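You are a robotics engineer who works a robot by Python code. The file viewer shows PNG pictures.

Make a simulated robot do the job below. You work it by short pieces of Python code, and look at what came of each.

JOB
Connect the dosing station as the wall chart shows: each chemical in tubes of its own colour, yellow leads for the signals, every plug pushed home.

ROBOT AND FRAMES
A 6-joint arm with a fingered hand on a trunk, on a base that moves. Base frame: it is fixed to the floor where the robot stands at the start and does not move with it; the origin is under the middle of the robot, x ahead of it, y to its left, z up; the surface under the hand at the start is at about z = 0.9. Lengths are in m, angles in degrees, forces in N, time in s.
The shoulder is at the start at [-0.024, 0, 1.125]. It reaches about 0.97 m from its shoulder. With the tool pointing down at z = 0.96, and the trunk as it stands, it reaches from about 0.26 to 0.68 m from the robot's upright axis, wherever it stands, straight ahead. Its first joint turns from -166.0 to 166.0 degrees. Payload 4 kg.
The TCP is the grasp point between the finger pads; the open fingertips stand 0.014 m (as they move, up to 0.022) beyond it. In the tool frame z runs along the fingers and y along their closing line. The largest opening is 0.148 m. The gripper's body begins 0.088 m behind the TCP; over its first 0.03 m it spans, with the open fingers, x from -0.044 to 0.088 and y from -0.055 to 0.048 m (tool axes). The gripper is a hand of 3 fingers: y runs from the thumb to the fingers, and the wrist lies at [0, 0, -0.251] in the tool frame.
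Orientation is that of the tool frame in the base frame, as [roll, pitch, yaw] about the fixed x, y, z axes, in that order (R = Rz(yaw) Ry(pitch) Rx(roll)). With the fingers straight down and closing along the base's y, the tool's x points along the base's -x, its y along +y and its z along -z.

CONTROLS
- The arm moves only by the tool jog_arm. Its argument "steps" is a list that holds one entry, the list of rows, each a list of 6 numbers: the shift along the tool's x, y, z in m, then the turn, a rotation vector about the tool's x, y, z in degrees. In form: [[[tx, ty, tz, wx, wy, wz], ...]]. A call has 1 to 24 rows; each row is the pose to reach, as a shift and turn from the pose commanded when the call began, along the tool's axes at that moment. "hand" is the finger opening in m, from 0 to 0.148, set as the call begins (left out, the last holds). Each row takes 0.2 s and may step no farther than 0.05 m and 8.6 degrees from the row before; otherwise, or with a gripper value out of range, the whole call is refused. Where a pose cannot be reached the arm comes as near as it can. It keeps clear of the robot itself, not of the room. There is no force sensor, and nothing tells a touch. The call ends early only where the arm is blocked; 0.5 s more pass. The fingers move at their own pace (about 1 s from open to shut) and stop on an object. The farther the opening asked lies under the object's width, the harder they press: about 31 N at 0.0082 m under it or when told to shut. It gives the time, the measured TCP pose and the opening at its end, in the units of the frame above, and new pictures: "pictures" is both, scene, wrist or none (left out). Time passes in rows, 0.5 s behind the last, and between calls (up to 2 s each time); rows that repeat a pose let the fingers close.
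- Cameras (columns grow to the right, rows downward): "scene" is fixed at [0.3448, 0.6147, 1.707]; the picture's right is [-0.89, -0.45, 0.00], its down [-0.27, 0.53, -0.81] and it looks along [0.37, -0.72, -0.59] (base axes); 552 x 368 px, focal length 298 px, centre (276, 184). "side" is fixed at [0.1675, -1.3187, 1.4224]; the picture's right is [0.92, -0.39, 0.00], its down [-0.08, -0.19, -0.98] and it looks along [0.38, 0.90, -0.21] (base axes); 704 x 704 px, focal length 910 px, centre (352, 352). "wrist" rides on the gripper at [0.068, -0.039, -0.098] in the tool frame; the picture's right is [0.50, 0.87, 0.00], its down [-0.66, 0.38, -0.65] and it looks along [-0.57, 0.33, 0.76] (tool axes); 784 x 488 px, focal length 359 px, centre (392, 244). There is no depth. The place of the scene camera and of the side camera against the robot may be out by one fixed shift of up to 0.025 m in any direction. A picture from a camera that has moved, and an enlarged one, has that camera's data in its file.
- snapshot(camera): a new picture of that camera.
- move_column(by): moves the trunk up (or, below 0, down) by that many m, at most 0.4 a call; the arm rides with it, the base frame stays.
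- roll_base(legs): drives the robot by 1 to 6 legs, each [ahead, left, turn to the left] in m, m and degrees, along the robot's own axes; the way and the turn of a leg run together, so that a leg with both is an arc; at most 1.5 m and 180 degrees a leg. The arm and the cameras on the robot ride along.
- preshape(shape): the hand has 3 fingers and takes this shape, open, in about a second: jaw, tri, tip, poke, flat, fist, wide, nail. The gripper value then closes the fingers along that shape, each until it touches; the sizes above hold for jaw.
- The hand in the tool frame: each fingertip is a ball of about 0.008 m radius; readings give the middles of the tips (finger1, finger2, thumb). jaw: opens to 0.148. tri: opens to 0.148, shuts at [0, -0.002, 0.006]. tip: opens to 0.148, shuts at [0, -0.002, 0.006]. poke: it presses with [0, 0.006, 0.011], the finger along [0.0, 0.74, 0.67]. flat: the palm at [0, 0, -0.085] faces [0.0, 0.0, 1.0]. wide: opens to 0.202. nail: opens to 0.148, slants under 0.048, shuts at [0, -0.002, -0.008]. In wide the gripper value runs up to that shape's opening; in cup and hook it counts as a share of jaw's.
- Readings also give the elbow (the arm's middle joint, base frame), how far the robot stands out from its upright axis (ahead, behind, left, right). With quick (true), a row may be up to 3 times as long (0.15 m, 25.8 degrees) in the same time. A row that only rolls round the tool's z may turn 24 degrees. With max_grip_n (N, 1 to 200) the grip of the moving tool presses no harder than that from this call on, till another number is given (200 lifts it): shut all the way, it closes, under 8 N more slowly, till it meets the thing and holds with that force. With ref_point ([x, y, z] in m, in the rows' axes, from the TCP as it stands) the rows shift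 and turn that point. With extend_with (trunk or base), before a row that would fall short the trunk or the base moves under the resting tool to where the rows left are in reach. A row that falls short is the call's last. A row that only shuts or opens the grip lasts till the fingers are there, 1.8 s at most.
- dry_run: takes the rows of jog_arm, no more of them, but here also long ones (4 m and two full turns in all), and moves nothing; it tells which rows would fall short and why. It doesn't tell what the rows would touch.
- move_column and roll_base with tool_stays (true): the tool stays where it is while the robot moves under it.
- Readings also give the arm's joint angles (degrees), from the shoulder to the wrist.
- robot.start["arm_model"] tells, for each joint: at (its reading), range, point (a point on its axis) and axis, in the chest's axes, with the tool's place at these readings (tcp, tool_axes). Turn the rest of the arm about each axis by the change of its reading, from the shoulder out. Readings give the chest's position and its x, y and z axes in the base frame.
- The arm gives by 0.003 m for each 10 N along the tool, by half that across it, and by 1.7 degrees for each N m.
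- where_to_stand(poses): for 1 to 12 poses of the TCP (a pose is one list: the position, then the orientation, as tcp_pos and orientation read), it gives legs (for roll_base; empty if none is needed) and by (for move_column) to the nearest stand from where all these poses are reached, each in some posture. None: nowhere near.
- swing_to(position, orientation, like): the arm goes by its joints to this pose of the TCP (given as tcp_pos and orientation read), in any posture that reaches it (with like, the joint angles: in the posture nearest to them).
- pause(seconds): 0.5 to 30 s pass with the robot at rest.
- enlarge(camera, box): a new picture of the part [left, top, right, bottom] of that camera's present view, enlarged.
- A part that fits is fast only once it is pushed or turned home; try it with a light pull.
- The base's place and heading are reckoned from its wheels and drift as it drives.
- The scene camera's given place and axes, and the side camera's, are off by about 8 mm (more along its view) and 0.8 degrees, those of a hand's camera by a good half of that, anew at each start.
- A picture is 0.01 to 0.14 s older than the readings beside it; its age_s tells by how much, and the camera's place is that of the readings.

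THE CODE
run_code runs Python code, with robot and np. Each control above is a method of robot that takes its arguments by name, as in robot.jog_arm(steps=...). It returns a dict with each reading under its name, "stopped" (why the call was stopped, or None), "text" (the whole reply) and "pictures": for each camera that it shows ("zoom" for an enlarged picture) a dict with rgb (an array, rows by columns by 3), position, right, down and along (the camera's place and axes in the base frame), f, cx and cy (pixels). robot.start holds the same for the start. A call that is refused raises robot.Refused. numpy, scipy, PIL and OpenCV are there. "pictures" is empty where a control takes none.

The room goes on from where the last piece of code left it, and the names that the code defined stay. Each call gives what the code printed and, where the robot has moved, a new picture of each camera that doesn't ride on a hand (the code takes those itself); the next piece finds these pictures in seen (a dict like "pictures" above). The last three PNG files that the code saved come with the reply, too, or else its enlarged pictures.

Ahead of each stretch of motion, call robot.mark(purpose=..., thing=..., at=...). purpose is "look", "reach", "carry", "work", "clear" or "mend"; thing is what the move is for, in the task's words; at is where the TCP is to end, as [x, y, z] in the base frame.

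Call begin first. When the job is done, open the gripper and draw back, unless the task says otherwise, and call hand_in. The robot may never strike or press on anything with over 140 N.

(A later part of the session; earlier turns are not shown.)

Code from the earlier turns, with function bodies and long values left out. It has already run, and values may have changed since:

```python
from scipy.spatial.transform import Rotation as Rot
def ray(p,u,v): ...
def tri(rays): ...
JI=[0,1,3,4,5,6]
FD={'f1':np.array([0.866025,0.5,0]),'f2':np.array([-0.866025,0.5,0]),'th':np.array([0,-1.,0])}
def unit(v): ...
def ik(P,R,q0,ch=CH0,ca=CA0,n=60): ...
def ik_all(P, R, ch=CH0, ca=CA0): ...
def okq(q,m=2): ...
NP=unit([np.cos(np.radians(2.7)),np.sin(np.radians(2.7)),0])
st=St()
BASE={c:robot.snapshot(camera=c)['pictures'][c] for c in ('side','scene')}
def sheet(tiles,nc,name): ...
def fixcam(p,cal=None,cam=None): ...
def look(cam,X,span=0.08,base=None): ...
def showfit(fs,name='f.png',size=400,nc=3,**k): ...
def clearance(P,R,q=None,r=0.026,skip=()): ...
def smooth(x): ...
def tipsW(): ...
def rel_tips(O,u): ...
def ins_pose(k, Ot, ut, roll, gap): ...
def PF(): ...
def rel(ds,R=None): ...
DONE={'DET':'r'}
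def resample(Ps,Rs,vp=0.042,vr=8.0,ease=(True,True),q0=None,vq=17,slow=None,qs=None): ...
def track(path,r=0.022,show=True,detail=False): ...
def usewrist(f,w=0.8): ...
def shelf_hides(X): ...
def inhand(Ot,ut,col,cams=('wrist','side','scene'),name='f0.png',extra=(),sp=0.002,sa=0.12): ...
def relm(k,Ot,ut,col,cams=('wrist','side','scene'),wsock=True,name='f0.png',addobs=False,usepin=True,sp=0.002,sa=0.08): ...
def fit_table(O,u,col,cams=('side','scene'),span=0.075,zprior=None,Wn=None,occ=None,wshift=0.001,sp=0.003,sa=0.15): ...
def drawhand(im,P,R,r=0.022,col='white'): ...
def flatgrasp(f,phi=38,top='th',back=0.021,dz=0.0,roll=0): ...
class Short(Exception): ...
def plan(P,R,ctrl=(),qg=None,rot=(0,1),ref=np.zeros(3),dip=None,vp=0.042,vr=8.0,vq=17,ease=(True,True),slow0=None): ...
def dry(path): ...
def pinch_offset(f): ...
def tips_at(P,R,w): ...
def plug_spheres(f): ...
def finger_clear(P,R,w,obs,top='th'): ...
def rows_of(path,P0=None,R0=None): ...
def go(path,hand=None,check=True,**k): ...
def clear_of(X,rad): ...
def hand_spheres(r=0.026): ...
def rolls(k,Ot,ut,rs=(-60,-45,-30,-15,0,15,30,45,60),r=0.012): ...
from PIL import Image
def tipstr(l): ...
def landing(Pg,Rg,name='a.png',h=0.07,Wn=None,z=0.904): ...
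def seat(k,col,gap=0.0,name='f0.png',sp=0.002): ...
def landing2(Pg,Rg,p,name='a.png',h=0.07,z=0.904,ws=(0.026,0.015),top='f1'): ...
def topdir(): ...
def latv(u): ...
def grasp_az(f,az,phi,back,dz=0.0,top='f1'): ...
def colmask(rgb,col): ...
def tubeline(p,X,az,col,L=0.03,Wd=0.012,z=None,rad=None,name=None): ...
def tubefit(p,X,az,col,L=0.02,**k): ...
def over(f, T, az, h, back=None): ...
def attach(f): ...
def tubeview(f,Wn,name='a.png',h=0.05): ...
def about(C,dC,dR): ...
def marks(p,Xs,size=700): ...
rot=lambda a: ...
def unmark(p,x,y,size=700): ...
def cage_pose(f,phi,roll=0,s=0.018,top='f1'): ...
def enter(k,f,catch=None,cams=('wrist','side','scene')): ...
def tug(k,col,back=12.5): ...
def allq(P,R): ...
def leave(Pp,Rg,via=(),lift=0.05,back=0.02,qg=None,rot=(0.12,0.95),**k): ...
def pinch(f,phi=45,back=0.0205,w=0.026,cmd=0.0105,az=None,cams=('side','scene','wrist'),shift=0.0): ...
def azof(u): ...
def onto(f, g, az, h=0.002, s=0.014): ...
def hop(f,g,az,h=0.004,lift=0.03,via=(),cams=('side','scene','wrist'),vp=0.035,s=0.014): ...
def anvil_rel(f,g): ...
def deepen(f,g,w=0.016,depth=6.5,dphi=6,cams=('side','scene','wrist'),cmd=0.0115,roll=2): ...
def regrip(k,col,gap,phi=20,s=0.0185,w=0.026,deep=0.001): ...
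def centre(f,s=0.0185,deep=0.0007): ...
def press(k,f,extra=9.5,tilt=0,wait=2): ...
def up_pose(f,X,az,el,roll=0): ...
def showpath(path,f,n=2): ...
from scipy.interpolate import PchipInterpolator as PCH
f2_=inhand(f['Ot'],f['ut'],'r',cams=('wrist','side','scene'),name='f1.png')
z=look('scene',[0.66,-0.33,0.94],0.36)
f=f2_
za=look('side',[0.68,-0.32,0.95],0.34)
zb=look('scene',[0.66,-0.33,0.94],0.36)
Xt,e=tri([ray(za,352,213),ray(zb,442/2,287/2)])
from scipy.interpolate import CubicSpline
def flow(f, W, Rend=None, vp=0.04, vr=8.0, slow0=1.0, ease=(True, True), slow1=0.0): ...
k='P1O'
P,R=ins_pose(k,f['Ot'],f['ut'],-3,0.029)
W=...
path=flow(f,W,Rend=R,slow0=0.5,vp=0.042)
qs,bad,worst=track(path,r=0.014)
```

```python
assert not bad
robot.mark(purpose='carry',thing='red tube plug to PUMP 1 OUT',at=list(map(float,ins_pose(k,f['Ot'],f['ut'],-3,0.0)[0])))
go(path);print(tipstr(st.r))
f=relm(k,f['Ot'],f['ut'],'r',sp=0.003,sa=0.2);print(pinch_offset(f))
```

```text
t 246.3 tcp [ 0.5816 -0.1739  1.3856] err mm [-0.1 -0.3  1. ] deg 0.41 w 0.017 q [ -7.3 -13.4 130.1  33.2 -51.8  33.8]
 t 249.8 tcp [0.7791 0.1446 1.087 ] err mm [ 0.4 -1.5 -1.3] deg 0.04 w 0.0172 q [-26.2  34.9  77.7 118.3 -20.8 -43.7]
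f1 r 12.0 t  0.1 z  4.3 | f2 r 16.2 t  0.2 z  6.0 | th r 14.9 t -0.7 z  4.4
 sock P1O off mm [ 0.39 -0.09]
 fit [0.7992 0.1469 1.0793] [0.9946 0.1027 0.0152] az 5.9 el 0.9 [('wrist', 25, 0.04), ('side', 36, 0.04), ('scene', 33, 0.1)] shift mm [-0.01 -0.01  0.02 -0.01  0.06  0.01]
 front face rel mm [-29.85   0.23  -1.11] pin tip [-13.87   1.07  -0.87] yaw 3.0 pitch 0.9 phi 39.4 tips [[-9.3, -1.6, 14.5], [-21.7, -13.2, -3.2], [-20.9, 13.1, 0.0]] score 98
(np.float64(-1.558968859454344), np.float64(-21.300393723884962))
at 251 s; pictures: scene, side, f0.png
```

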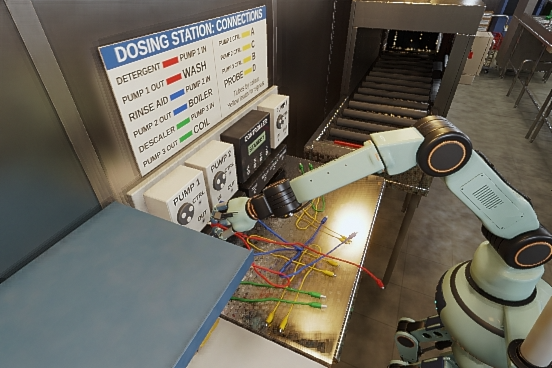

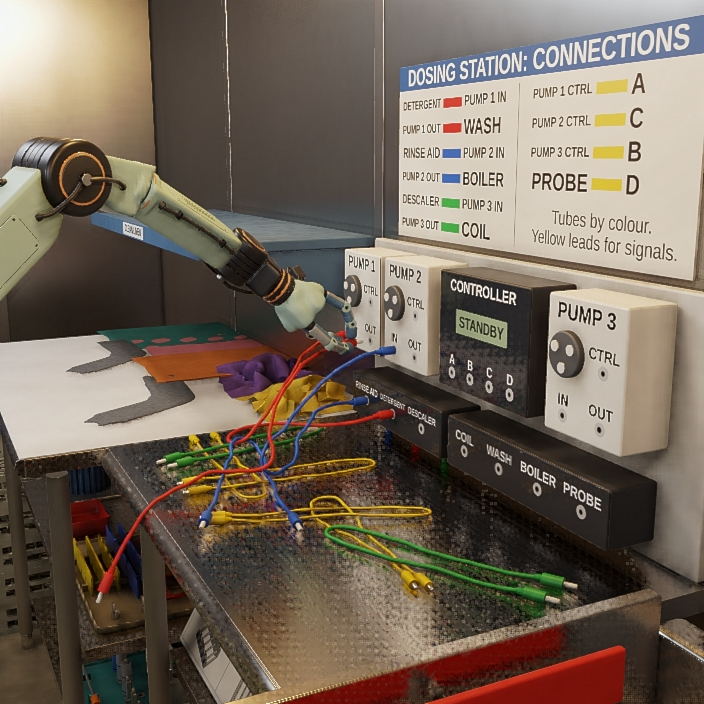

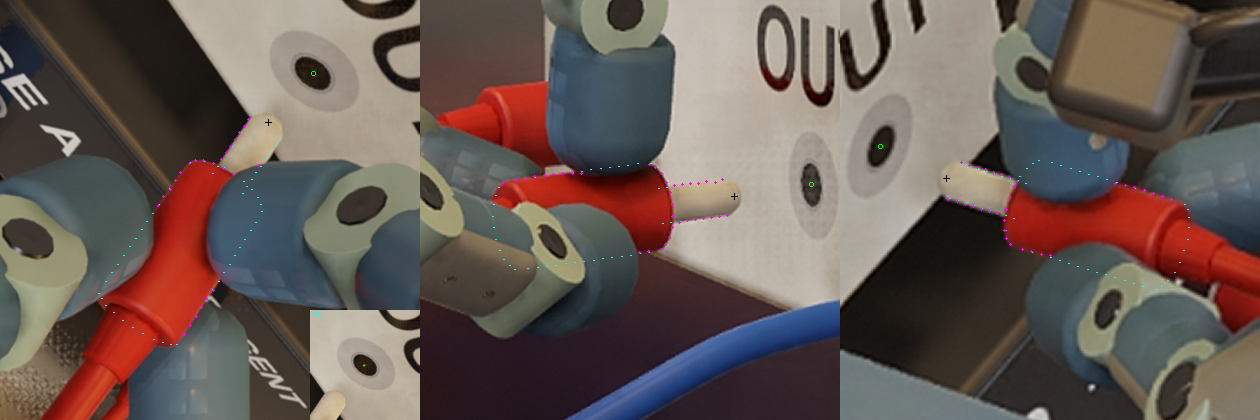

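```python
robot.mark(purpose='work',thing='red tube plug into PUMP 1 OUT',at=list(map(float,ins_pose(k,f['Ot'],f['ut'],-3,0.0)[0])))
f=enter(k,f,0.006)
```

```text
t 251.6 tcp [0.7882 0.1464 1.0876] err mm [-1.3  0.5 -0.9] deg 0.35 w 0.0149 q [-26.9  37.2  72.7 123.2 -25.5 -47. ]
 sock P1O off mm [0.17 0.53]
 fit [0.8089 0.1484 1.0794] [ 0.9982  0.0575 -0.016 ] az 3.3 el -0.9 [('wrist', 28, 0.08), ('side', 34, 0.07), ('scene', 29, 0.11)] shift mm [-0.04  0.03  0.05 -0.04 -0.02  0.07]
 front face rel mm [-20.02   1.24  -0.97] pin tip [-4.02  1.36 -1.23] yaw 0.4 pitch -0.9 phi 38.6 tips [[-10.6, -1.6, 13.3], [-22.5, -13.8, -3.3], [-19.8, 12.8, -0.4]] score 87
f1 r 10.7 t -0.4 z  4.7 | f2 r 16.2 t  0.2 z  6.0 | th r 14.8 t  0.3 z  5.8 (np.float64(-1.7986296043776122), np.float64(-21.1703846172697))
 t 254.1 tcp [0.8009 0.1459 1.0884] err mm [-1.2 -0.1  0.2] deg 0.29 w 0.0162 q [-26.5  38.8  69.9 123.7 -25.6 -47.6]
 fit [0.819  0.1476 1.0805] [ 0.9984  0.0556 -0.005 ] az 3.2 el -0.3 [('wrist', 16, 0.04), ('side', 23, 0.03), ('scene', 17, 0.05)] shift mm [-0.32  0.36  0.02 -0.03 -0.    0.07]
 front face rel mm [-9.98 -0.1   0.14] pin tip [ 6.02 -0.01  0.06] yaw 0.3 pitch -0.3 phi 38.4 tips [[-8.8, -1.6, 14.7], [-20.6, -13.4, -4.2], [-17.7, 12.7, -0.2]] score 62
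f1 r 11.3 t -0.4 z  3.1 | f2 r 16.6 t  1.2 z  5.8 | th r 14.7 t -0.1 z  5.1
at 254 s; pictures: scene, side, f0.png, f1.png
```

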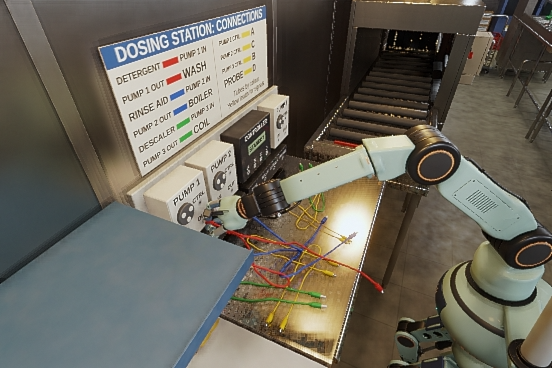

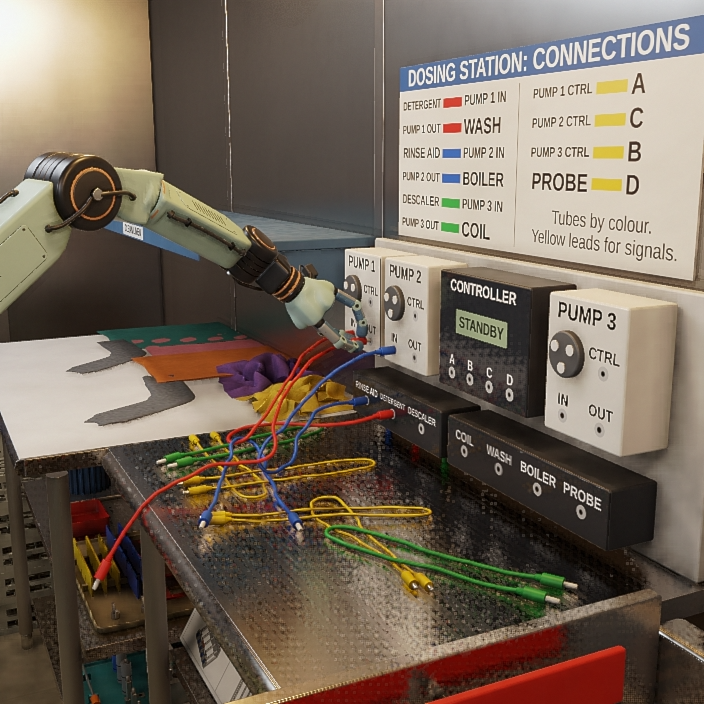

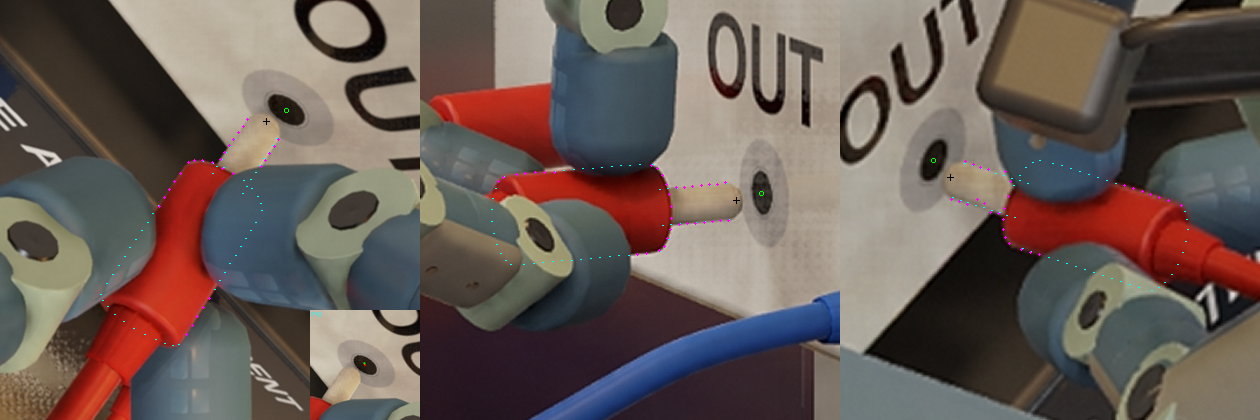

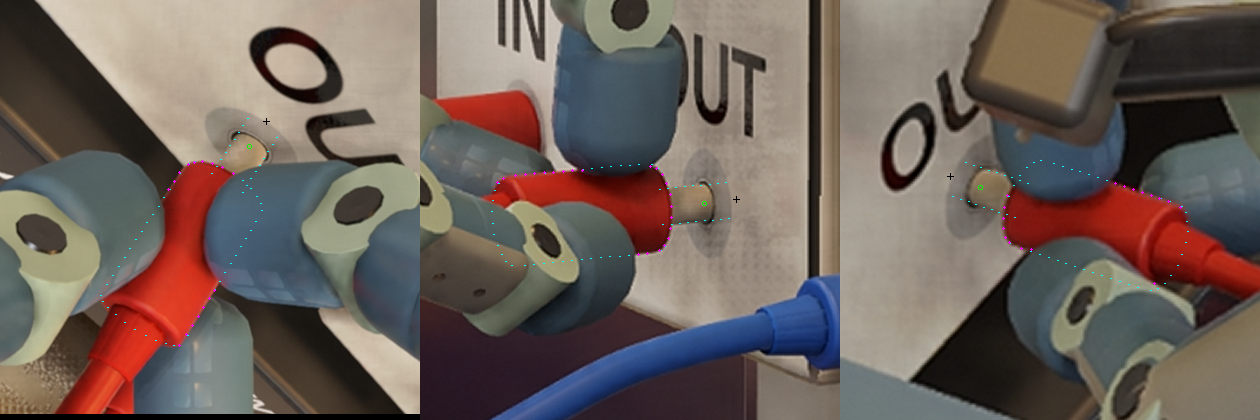

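```python
go(rel([(2,0,0),(3.5,0,0)]))
f=seat(k,'r',0.007);gap=-f['rel'][0]*1e-3
if gap<0.0085:
    f=regrip(k,'r',gap);print(tipstr(st.r))
```

```text
t 255.3 tcp [0.8044 0.1465 1.0891] err mm [-0.1  0.5  0.7] deg 0.08 w 0.0165 q [-26.4  39.4  68.9 124.5 -25.8 -48.5]
 fit [0.8226 0.1478 1.0805] [ 0.9988  0.0489 -0.001 ] az 2.8 el -0.1 [('wrist', 15, 0.04), ('side', 23, 0.04), ('scene', 17, 0.05)] shift mm [-0.64  0.39  0.03 -0.03 -0.02  0.02]
 front face rel mm [-6.45 -0.02  0.11] pin tip [ 9.55 -0.05  0.09] yaw -0.1 pitch -0.1 phi 38.6 tips [[-8.8, -1.3, 15.5], [-20.6, -13.2, -3.4], [-17.8, 13.0, 0.6]] score 58
 rows 11 q end [-28.  39.  84.  54. -31.  22.] min|J6| 23 bad [] clear {'panel': (-0.0021, 'f1tip', 0), 'plugP1I': (0.0223, 'thdip', 4), 'tubeP1I': (0.0076, 'thpip', 10)}
 t 257.9 tcp [0.8008 0.147  1.0812] err mm [0.5 0.3 0.4] deg 0.06 w 0.0257 q [-27.5  39.2  83.7  54.2 -30.8  21.4]
 fit [0.8227 0.1474 1.0798] [0.997  0.0643 0.0429] az 3.7 el 2.5 [('wrist', 37, 0.08), ('side', 33, 0.06), ('scene', 34, 0.08)] shift mm [ 0.46 -0.17  0.01 -0.01  0.06  0.14]
 front face rel mm [-6.37 -0.42 -0.63] pin tip [ 9.61 -0.19  0.06] yaw 0.8 pitch 2.5 phi 22.5 tips [[-9.0, -0.1, 19.5], [-21.7, -15.7, -11.3], [-19.0, 20.5, -8.1]] score 117
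f1 r 20.7 t -1.3 z  5.2 | f2 r 20.9 t  0.3 z  5.6 | th r 21.4 t -0.1 z  6.1
at 258 s; pictures: scene, side, f0.png
```

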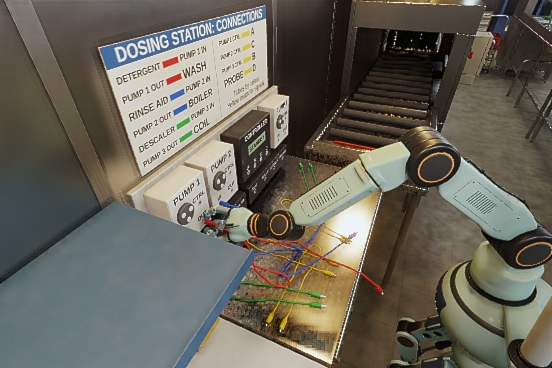

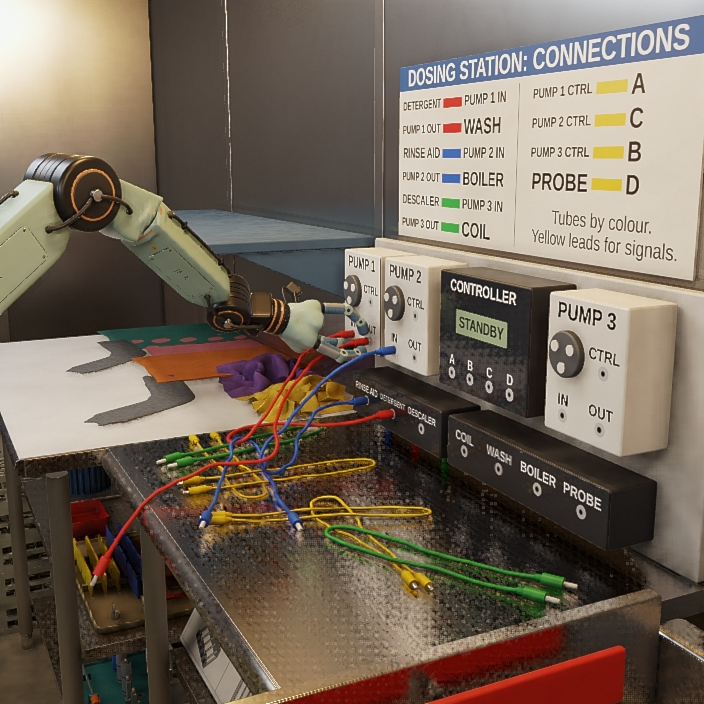

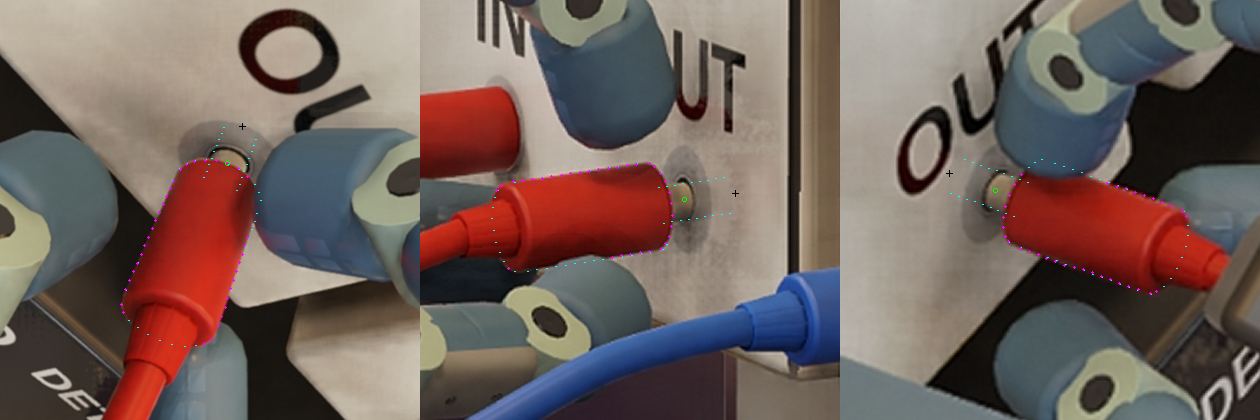

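```python
centre(f);f=press(k,f,wait=3)
```

```text
centring [-1.9 -1.3 -0. ]
 t 258.4 tcp [0.7998 0.146  1.0805] err mm [ 0.8  0.4 -0.7] deg 0.09 w 0.0257 q [-27.5  38.9  84.3  53.8 -31.   21.9]
 t 260.7 tcp [0.809  0.1477 1.0821] err mm [-6.6  0.9  1.6] deg 0.25 w 0.0126 q [-27.1  40.4  81.3  55.2 -29.8  20. ]
f1 r 11.4 t  0.5 z  4.8 | f2 r 12.6 t -0.1 z  4.8 | th r 12.6 t  0.1 z  4.4
 fit [0.8293 0.1479 1.0806] [ 0.9993  0.0297 -0.0237] az 1.7 el -1.4 [('wrist', 16, 0.07), ('side', 16, 0.08), ('scene', 18, 0.08)] shift mm [ 0.57  0.5   0.01 -0.   -0.07  0.15]
 front face rel mm [ 0.25 -0.23  0.24] pin tip [16.24 -0.55 -0.14] yaw -1.2 pitch -1.4 phi 18.5 tips [[-12.1, -1.2, 10.1], [-17.9, -9.8, -7.4], [-17.9, 12.0, -5.2]] score 60
at 261 s; pictures: scene, side, f0.png
```

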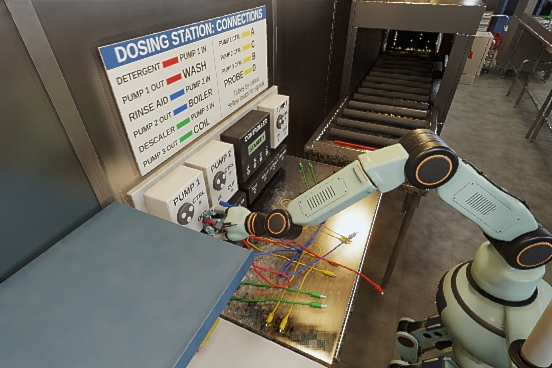

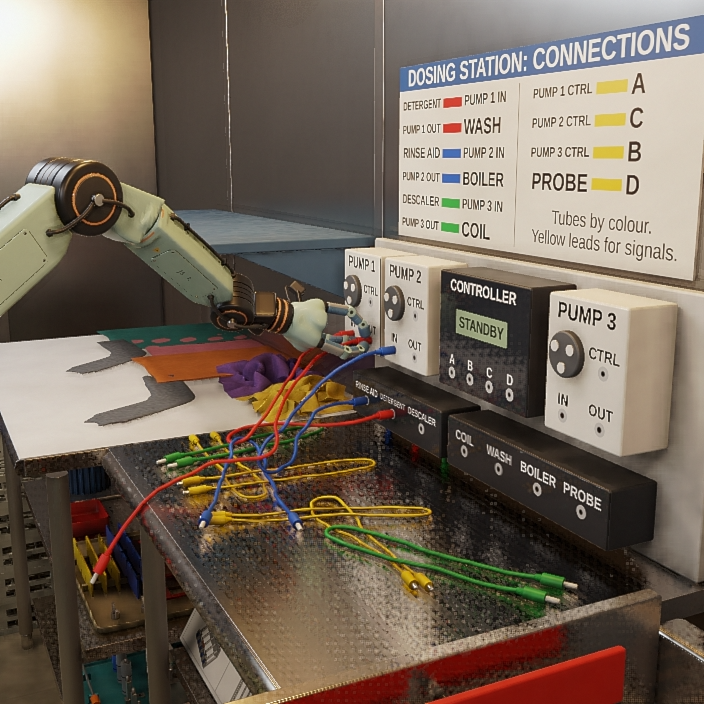

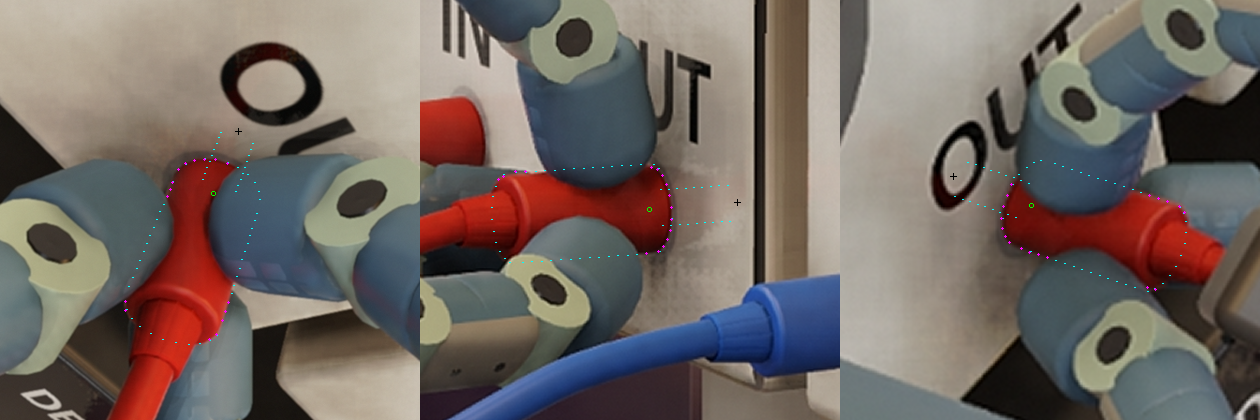

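```python
f=tug(k,'r',back=11.5)
sb=fixcam(BASE['side'],cam='side');cb=fixcam(BASE['scene'],cam='scene')
Xt,e=tri([ray(sb,97,570),ray(cb,380,286)]);print(Xt,e)
za=look('side',Xt,0.16);zb=look('scene',Xt,0.16)
sheet([marks(za,[Xt],600),marks(zb,[Xt],600)],2,'a.png')
```

```text
t 261.9 tcp [0.8061 0.146  1.0808] err mm [ 8.6 -1.1 -1.3] deg 0.16 w 0.0117 q [-27.2  39.7  82.8  54.1 -30.5  21.2]
f1 r 13.8 t  0.6 z  5.9 | f2 r 14.4 t -0.3 z  6.0 | th r 13.6 t -0.5 z  6.3
 fit [0.8291 0.1478 1.0803] [0.9981 0.0513 0.0336] az 2.9 el 1.9 [('wrist', 20, 0.06), ('side', 20, 0.05), ('scene', 19, 0.06)] shift mm [ 0.33 -0.28  0.02  0.02  0.05  0.05]
 front face rel mm [ 0.04 -0.4  -0.13] pin tip [16.03 -0.39  0.41] yaw 0.1 pitch 1.9 phi 21.8 tips [[-12.4, -2.6, 11.9], [-20.6, -12.4, -8.5], [-19.3, 11.6, -6.6]] score 72
[ 0.3096 -0.0628  0.8272] [np.float64(0.003620684562196021), np.float64(0.003620684562196088)]
at 262 s; pictures: scene, side, f0.png, a.png
```

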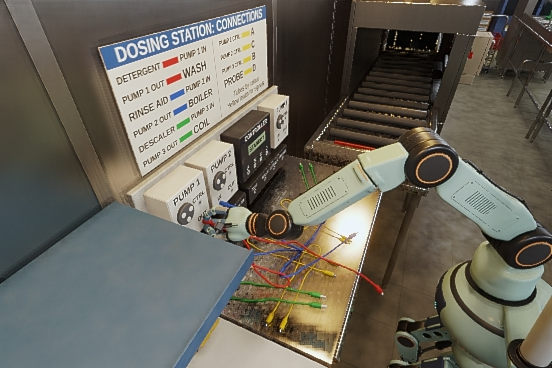

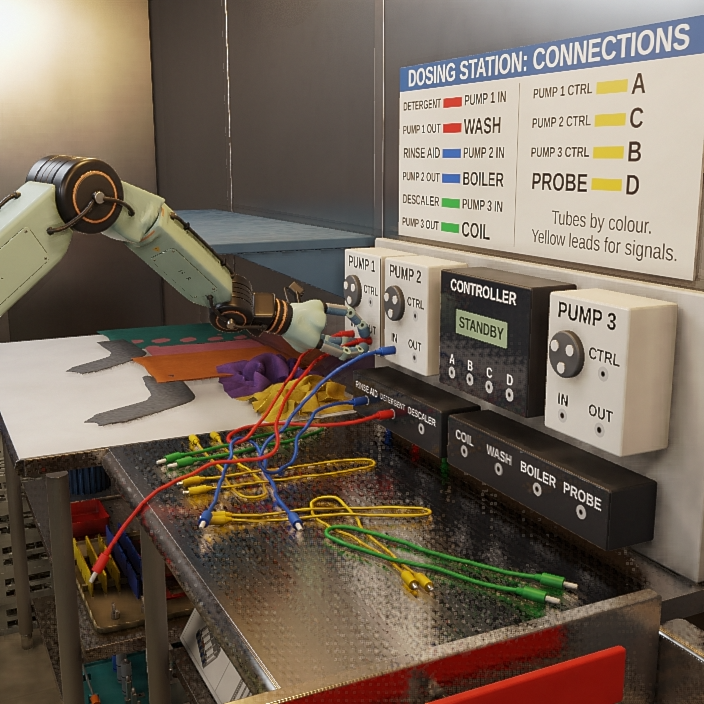

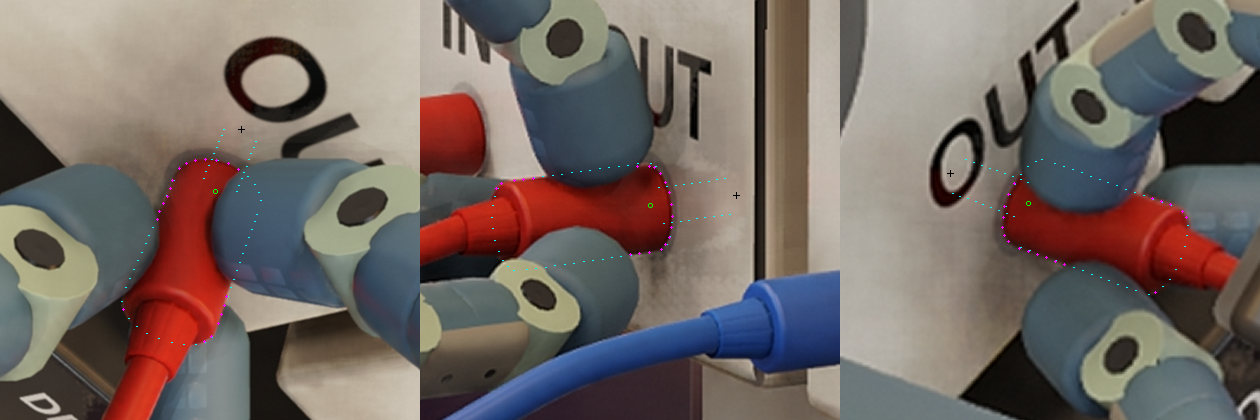

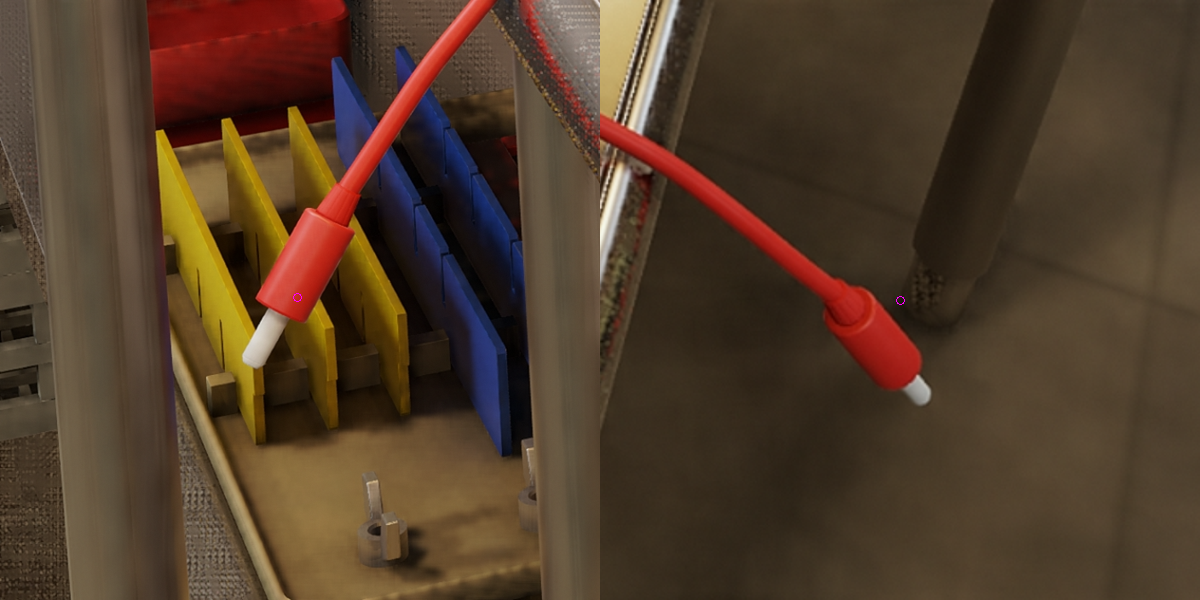

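```python
DONE['P1O']='r'
Xf,e=tri([ray(za,*unmark(za,281,308,600)),ray(zb,*unmark(zb,301,372,600))]);Xr,e2=tri([ray(za,*unmark(za,329,221,600)),ray(zb,*unmark(zb,248,306,600))]);print(Xf,Xr,e,e2)
ft=fit_table(Xf,unit(Xf-Xr),'r',occ=());showfit([ft],'f0.png',450,2)
for phi in (25,32):
  for ro in (-60,-30,0,30,60):
    P,R=cage_pose(ft,phi,ro,0.0175);print(phi,ro,P,np.round(R[:,2],2),allq(P,R))
print(robot.start['arm_model']['joints'] if 'joints' in robot.start['arm_model'] else robot.start['arm_model'])
print({k:v for k,v in st.r.items() if k not in ('pictures','text')})
```

```text
[ 0.3056 -0.0477  0.818 ] [ 0.3217 -0.0449  0.8395] [np.float64(0.0010319788999793836), np.float64(0.001031978899979267)] [np.float64(0.0006375895578597434), np.float64(0.0006375895578597715)]
 fit [ 0.3064 -0.0493  0.8181] [-0.5695 -0.1932 -0.7989] az -161.3 el -53.0 [('side', 59, 0.08), ('scene', 51, 0.19)] shift mm [ 0.    0.01  0.03 -0.04]
  score 102
25 -60 [ 0.3185 -0.0469  0.8359] [-0.47  0.23 -0.85] [[-4, 34, 125, 21, 43, 153], [-4, 34, 125, -159, -43, -27]]
25 -30 [ 0.3178 -0.0464  0.8363] [-0.31  0.12 -0.94] []
25 0 [ 0.3173 -0.0456  0.8364] [-0.2  -0.07 -0.98] [[-17, 26, 136, -7, 22, -115]]
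25 30 [ 0.3171 -0.0446  0.8363] [-0.17 -0.28 -0.94] [[-26, 29, 133, -28, 30, -60], [-26, 29, 133, 152, -30, 120]]
25 60 [ 0.3175 -0.0438  0.8359] [-0.24 -0.47 -0.85] [[-31, 35, 126, -29, 44, -28], [-31, 35, 126, 151, -44, 152]]
32 -60 [ 0.3183 -0.0474  0.8358] [-0.43  0.34 -0.84] [[0, 34, 127, 30, 42, 142], [0, 34, 127, -150, -42, -38]]
32 -30 [ 0.3174 -0.0468  0.8363] [-0.22  0.2  -0.95] [[-5, 27, 137, -147, -23, -10]]
32 0 [ 0.3167 -0.0458  0.8365] [-0.08 -0.03 -1.  ] [[-17, 24, 142, -11, 12, -110]]
32 30 [ 0.3166 -0.0446  0.8363] [-0.05 -0.3  -0.95] [[-29, 28, 138, -44, 25, -42], [-29, 28, 138, 136, -25, 138]]
32 60 [ 0.317  -0.0435  0.8358] [-0.14 -0.53 -0.84] [[-35, 36, 128, -37, 44, -17], [-35, 36, 128, 143, -44, 163]]
{'at': [25.12, 20.29, 0.0, 104.67, 4.32, 48.22, -117.81], 'range': [[-164.0, 164.0], [-84.0, 118.0], [0.0, 0.0], [2.0, 147.0], [-164.0, 164.0], [-115.0, 115.0], [-172.0, 172.0]], 'point': [[0.03, 0.0, -0.1675], [0.03, 0.0, 0.0], [0.0653, -0.0165, 0.1053], [0.1799, -0.0703, 0.338], [0.2817, -0.118, 0.3057], [0.456, -0.1997, 0.1711], [0.4653, -0.1997, 0.1017]], 'axis': [[0.0, 0.0, -1.0], [0.4245, 0.9054, 0.0], [0.0, 0.0, 0.0], [0.4245, 0.9054, 0.0], [0.742, -0.3479, -0.5731], [0.4624, 0.8845, 0.0617], [0.1324, 0.0, -0.9912]], 'slides': [False, False, False, False, False, False, False], 'tcp': [0.4892, -0.1998, -0.0774], 'tool_axes': [[-0.9912, 0.0, -0.1324], [0.0, 1.0, 0.0], [0.1324, 0.0, -0.9912]]}
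{'stopped': None, 'time': 261.9, 'tcp_pos': [0.8058, 0.1463, 1.0806], 'orientation': [131.5, -59.2, 55.2], 'width': 0.0117, 'shape': 'jaw', 'fingertips': [[0.0117, 0.0074, 0.0059], [-0.0123, 0.0074, 0.006], [-0.0005, -0.0136, 0.0063]], 'joint angles': [-27.2, 39.7, 0.0, 82.8, 54.1, -30.5, 21.2], 'elbow': [0.314, -0.0061, 1.3588], "joints allow a turn about the tool's z of": [150.0, -190.0], 'trunk travel left (down, up)': [-0.275, 0.042], 'robot x, y, heading': [0.0685, -0.1276, -0.2], 'stands out': [0.758, 0.278, 0.362, 0.26], 'chest position': [0.0148, -0.13, 1.129], 'chest axes': [[0.9912, 0.0005, -0.1322], [-0.0006, 1.0, -0.0001], [0.1322, 0.0001, 0.9912]]}
at 262 s; pictures: f0.png
```

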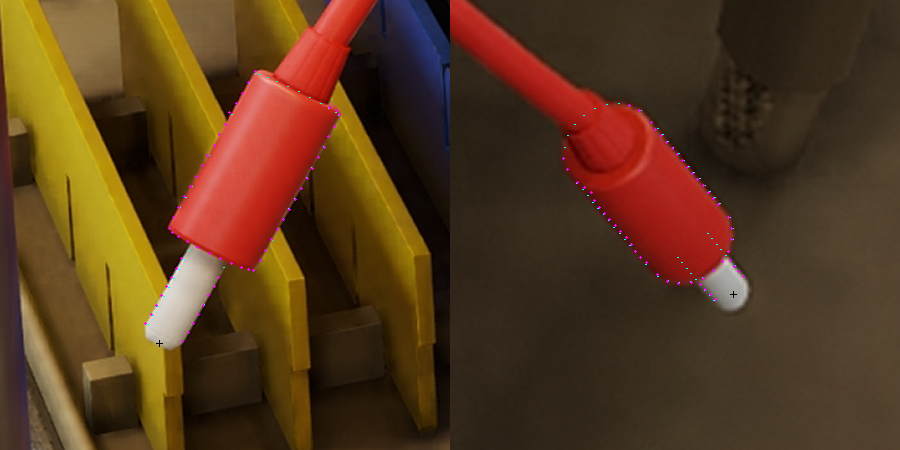

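```python
def edge_clear(P,R,r):
    best=(1,'')
    for n,c,rad in hand_spheres(r):
        X=P+R@c;xe=0.378-0.05*X[1];q=np.array([xe-X[0],X[2]-0.9]);d=np.linalg.norm(np.maximum(q,0))+min(q.max(),0)-rad
        if d<best[0]: best=(round(float(d),4),n)
    return best
for phi in (20,24,28):
  for ro in (5,12,20):
    P,R=cage_pose(ft,phi,ro,0.0175);print(phi,ro,np.round(R[:,2],2),allq(P,R),edge_clear(P,R,0.027))
P,R=cage_pose(ft,22,12,0.0175);Ot=R.T@(ft['O']-P);ut=R.T@ft['u']
st.target='WASH'
for ro in (-30,-15,0,15):
    P2,R2=ins_pose('WASH',Ot,ut,ro,0);print(ro,allq(P2,R2),clearance(P2,R2,None,0.014))
```

```text
20 5 [-0.27 -0.12 -0.96] [[-19, 29, 132, -8, 29, -108]] (0.0036, 'thpip')
20 12 [-0.26 -0.16 -0.95] [[-20, 29, 132, -12, 30, -96]] (0.0078, 'thprox')
20 20 [-0.25 -0.21 -0.94] [[-22, 30, 131, -16, 32, -83]] (0.0106, 'f2base')
24 5 [-0.2  -0.11 -0.97] [[-19, 27, 135, -11, 24, -105]] (0.0063, 'thpip')
24 12 [-0.19 -0.15 -0.97] [[-21, 27, 135, -17, 25, -91]] (0.0108, 'thpip')
24 20 [-0.19 -0.21 -0.96] [[-23, 28, 134, -22, 27, -77], [-23, 28, 134, 158, -27, 103]] (0.0157, 'f2pip')
28 5 [-0.14 -0.09 -0.99] [[-19, 26, 139, -15, 18, -101]] (0.0091, 'thpip')
28 12 [-0.12 -0.15 -0.98] [[-22, 26, 138, -23, 20, -84], [-22, 26, 138, 157, -20, 96]] (0.0138, 'thpip')
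28 20 [-0.12 -0.21 -0.97] [[-24, 27, 137, -30, 23, -68], [-24, 27, 137, 150, -23, 112]] (0.0186, 'f2pip')
-30 [[19, 51, 83, 129, 43, -55], [19, 51, 83, -51, -43, 125]] {'table': (0.0262, 'f2pip'), 'panel': (0.0014, 'f1tip')}
-15 [[16, 48, 86, 137, 37, -75], [16, 48, 86, -43, -37, 105]] {'panel': (0.0014, 'f1tip')}
0 [[14, 47, 88, 150, 34, -99], [14, 47, 88, -30, -34, 81]] {'panel': (0.0014, 'f1tip')}
15 [[12, 47, 89, -15, -33, 55]] {'panel': (0.0014, 'f1tip')}
at 262 s; pictures: none, as the robot has not moved
```

```python
ft=fit_table(ft['O'],ft['u'],'r',occ=())
Pc,Rc=cage_pose(ft,25,24,0.0175);qg=[q for q in ik_all(Pc,Rc,st.ch,st.ca) if okq(q,3) and q[5]<0][0];print(qg)
Pp=Pc-0.035*Rc[:,2]+0.008*unit(Rc@FD['f1']);qg,_=ik(Pp,Rc,qg,st.ch,st.ca);print(qg)
st.target='P1O'
path=plan(Pp,Rc,ctrl=[st.P+0.07*topdir()-0.025*NP,np.array([0.58,0.10,1.24]),np.array([0.34,0.02,1.16]),Pp-0.10*Rc[:,2]],qg=qg,rot=(0.12,0.85),slow0=1.5)
qs,bad,worst=track(path,r=0.026);print(min(edge_clear(P,R,0.026) for P,R in path))
for i in range(0,len(path),2): print(path[i][0],np.round(st.planq[i][JI]),np.round(path[i][1][:,2],2))
print(dry(path[:24]),robot.dry_run(steps=[rows_of([path[len(path)//2],path[-1],(Pc,Rc)])])['text'])
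```

```text
fit [ 0.3064 -0.0493  0.8181] [-0.5703 -0.1925 -0.7986] az -161.4 el -53.0 [('side', 58, 0.09), ('scene', 51, 0.19)] shift mm [ 0.01  0.01  0.03 -0.04]
  score 102
[-24.4232  28.3046   0.     134.3455 154.547  -27.7133 111.1518]
[-26.2019  22.6161   0.     134.5402 158.9745 -33.0027 107.9669]
 rows 30 q end [-26.  23. 135. 159. -33. 108.] min|J6| 30 bad [] clear {'panel': (0.0024, 'f1tip', 0), 'plugP1I': (0.0196, 'thdip', 0), 'tubeP1I': (0.0102, 'thpip', 0), 'table': (-0.0379, 'f2dip', 29)}
(0.0152, 'f2pip')
[0.8029 0.1458 1.0879] [-27.  39.  84.  54. -30.  21.] [ 0.94  0.04 -0.34]
[0.7681 0.1397 1.1227] [-28.  31.  91.  55. -31.  21.] [ 0.94  0.06 -0.34]
[0.7308 0.1312 1.1421] [-30.  25.  97.  64. -31.  29.] [ 0.92  0.03 -0.39]
[0.6867 0.12   1.1559] [-32.  18. 103.  74. -31.  36.] [ 0.89  0.01 -0.45]
[0.6373 0.1064 1.1631] [-34.  11. 110.  83. -31.  44.] [ 0.86 -0.   -0.51]
[0.5854 0.091  1.1627] [-36.   4. 117.  93. -31.  52.] [ 0.82 -0.   -0.57]
[0.5338 0.0746 1.1539] [-37.  -2. 124. 102. -32.  60.] [ 0.76 -0.   -0.64]
[0.485  0.0578 1.137 ] [-38.  -7. 129. 112. -32.  68.] [ 0.7  -0.   -0.72]
[0.4416 0.0414 1.1127] [-39. -11. 134. 121. -32.  75.] [ 0.62 -0.01 -0.79]
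[0.4054 0.0262 1.083 ] [-38. -12. 138. 130. -32.  83.] [ 0.52 -0.02 -0.85]
[0.3772 0.0128 1.0503] [-37. -10. 140. 138. -32.  90.] [ 0.41 -0.05 -0.91]
[0.3564 0.0014 1.0169] [-35.  -7. 141. 146. -33.  97.] [ 0.28 -0.08 -0.96]
[ 0.3415 -0.0083  0.9841] [-32.  -1. 140. 154. -33. 103.] [ 0.15 -0.11 -0.98]
[ 0.3287 -0.019   0.9429] [-29.   7. 139. 159. -33. 108.] [ 0.01 -0.15 -0.99]
[ 0.3172 -0.0331  0.8831] [-27.  20. 135. 159. -33. 108.] [-0.14 -0.23 -0.96]
True every row is in reach
fingertips at the last pose, as now bent (base frame): [[0.301, -0.047, 0.833], [0.322, -0.037, 0.827], [0.321, -0.06, 0.833]]
at 262 s; pictures: scene, side, 1265_zoom.png, 1266_zoom.png
```

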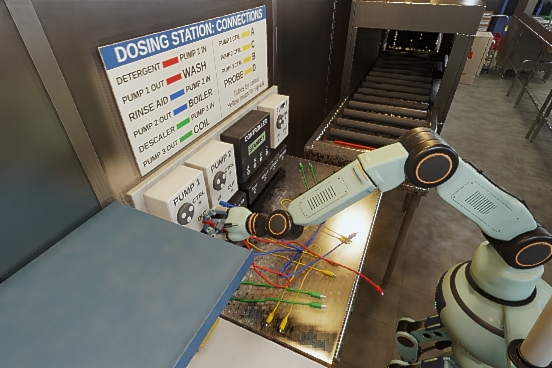

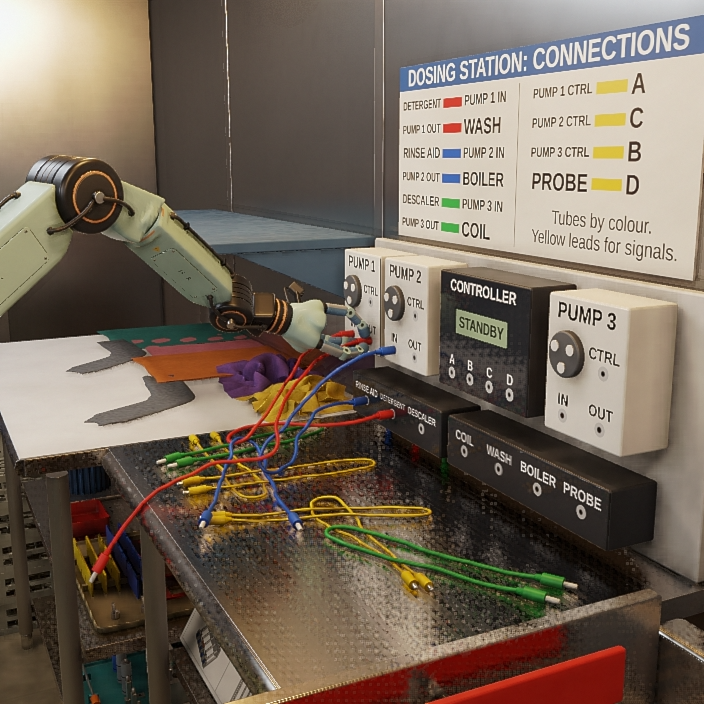

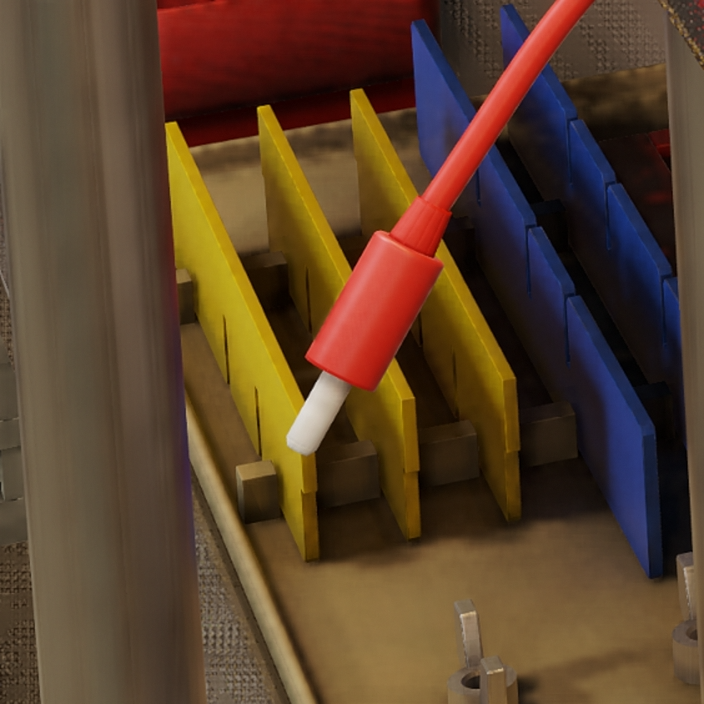

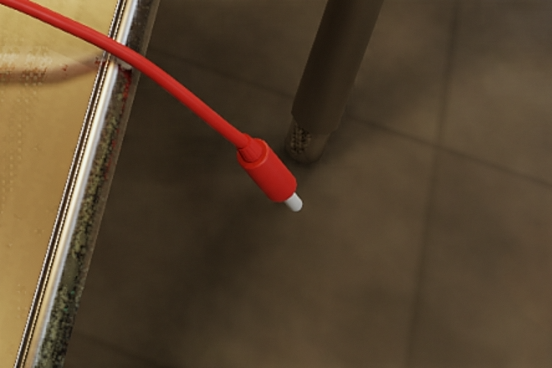

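```python
robot.mark(purpose='reach',thing='red tube plug for WASH (hanging over the table edge)',at=list(map(float,Pc)))
go(path[:8],hand=0.026,max_grip_n=15) if False else None
go(path[:15],hand=0.027,max_grip_n=15);go(path[15:],hand=0.036)
st.target='WASH'
ft=fit_table(ft['O'],ft['u'],'r',cams=('side','scene','wrist'),sp=0.003,sa=0.1);showfit([ft],'f0.png',420,3);print(rel_tips(ft['O'],ft['u']))
```

```text
t 265.4 tcp [0.4835 0.0579 1.1368] err mm [-1.5  0.1 -0.2] deg 0.09 w 0.0263 q [-38.4  -7.4 129.7 111.5 -31.8  68. ]
 t 268.8 tcp [ 0.3146 -0.0378  0.8733] err mm [-0.6 -1.8  2.2] deg 0.38 w 0.0359 q [-26.1  22.4 134.5 158.8 -33.5 108.1]
 fit [ 0.3063 -0.0491  0.8182] [-0.575  -0.1912 -0.7955] az -161.6 el -52.7 [('side', 59, 0.08), ('scene', 41, 0.08), ('wrist', 53, 0.06)] shift mm [-0.01 -0.09  0.11 -0.09 -0.3  -0.64]
  score 145
[[-34.8, -16.7, 43.4], [-50.3, -22.4, 2.5], [-51.3, 18.0, 19.9]]
at 269 s; pictures: scene, side, f0.png
```

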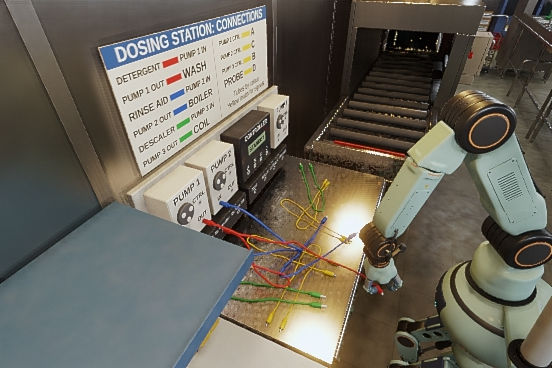

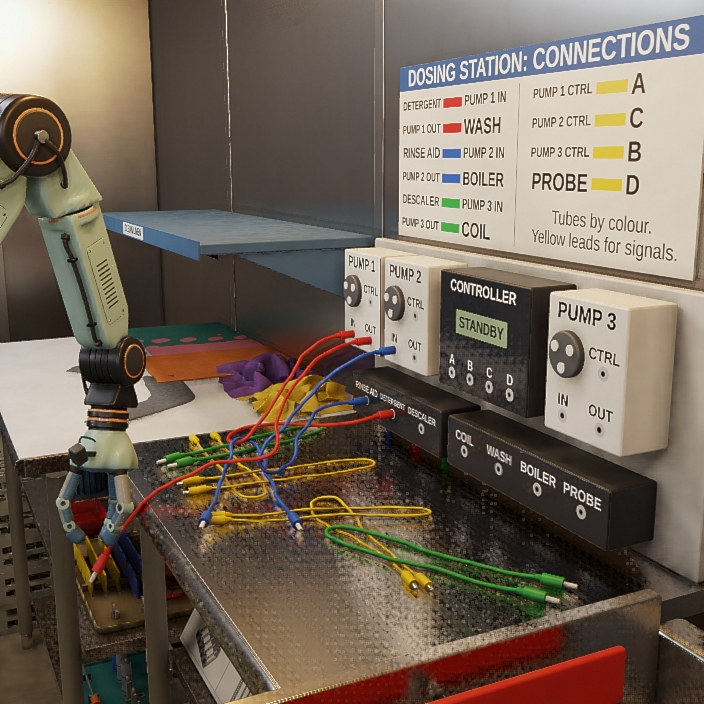

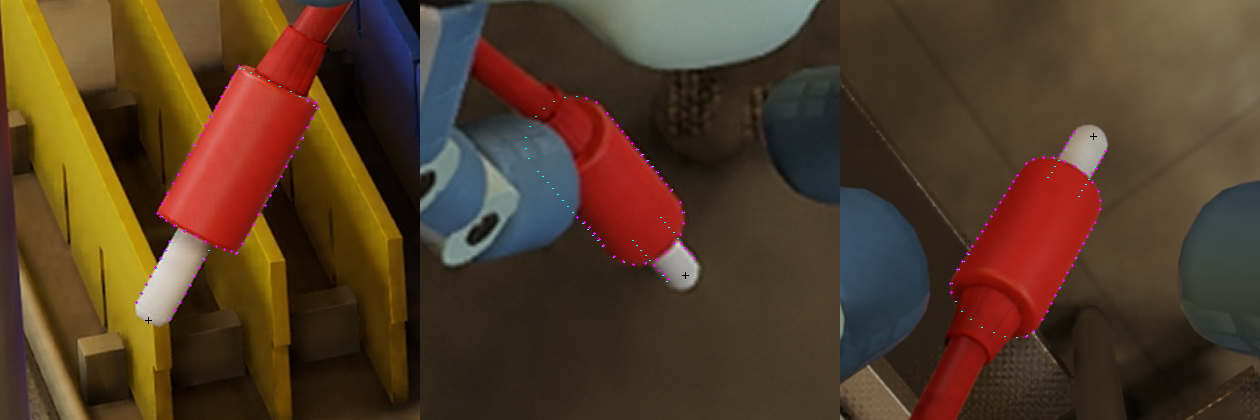

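```python
def cage(f,R,s=0.0175,cmd=0.0115,F=6,cams=('side','scene','wrist'),vp=0.014,deep=0.0):
    P=f['O']-s*f['u']-R@np.array([0,0,0.0055]);t=unit(R@FD['f1']);P=P-deep*unit(t-f['u']*(t@f['u']))
    go(plan(P,R,vp=vp,ease=(False,True)))
    d=f['O']-s*f['u']-deep*unit(t-f['u']*(t@f['u']))-tipsW().mean(0);print('  open',rel_tips(f['O'],f['u']),'corr',np.round(d*1e3,1))
    go([(st.P+a*d,st.R) for a in (0.6,1,1,1)],hand=cmd,max_grip_n=F);print(tipstr(st.r))
    g=inhand(st.R.T@(f['O']-st.P),st.R.T@f['u'],f['col'],cams=cams);print(pinch_offset(g));return g
usewrist(ft,0.6)
f=cage(ft,st.R.copy())
```

```text
t 270.1 tcp [ 0.3178 -0.0444  0.835 ] err mm [ 0.5  0.  -2.3] deg 0.07 w 0.0359 q [-24.6  28.7 134.  154.4 -27.9 111.7]
  open [[-4.9, -9.5, 19.4], [-20.4, -15.1, -21.5], [-21.4, 25.3, -4.1]] corr [-0.5  0.1  2.8]
 t 271.1 tcp [ 0.3169 -0.044   0.8383] err mm [-0.3  0.4  0.4] deg 0.04 w 0.0186 q [-24.6  28.2 134.2 154.6 -28.2 111.4]
f1 r 13.1 t  0.4 z  4.8 | f2 r 13.4 t -0.7 z  4.2 | th r 14.5 t -0.6 z  5.2
 fit [ 0.3068 -0.0494  0.8193] [-0.5511 -0.2356 -0.8005] az -156.9 el -53.2 [('side', 40, 0.11), ('scene', 12, 0.12), ('wrist', 30, 0.05)] shift mm [ 0.04 -0.62 -0.45  0.61 -0.02 -0.15]
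 in hand [0.0061 0.0027 0.0212] [0.3659 0.1673 0.9155] phi 23.7 tips [[-12.4, -6.4, 10.8], [-21.1, -8.2, -9.9], [-19.9, 14.0, -0.3]] score 84
(np.float64(-5.865519248811728), np.float64(-20.53066031485751))
at 271 s; pictures: scene, side, f0.png
```

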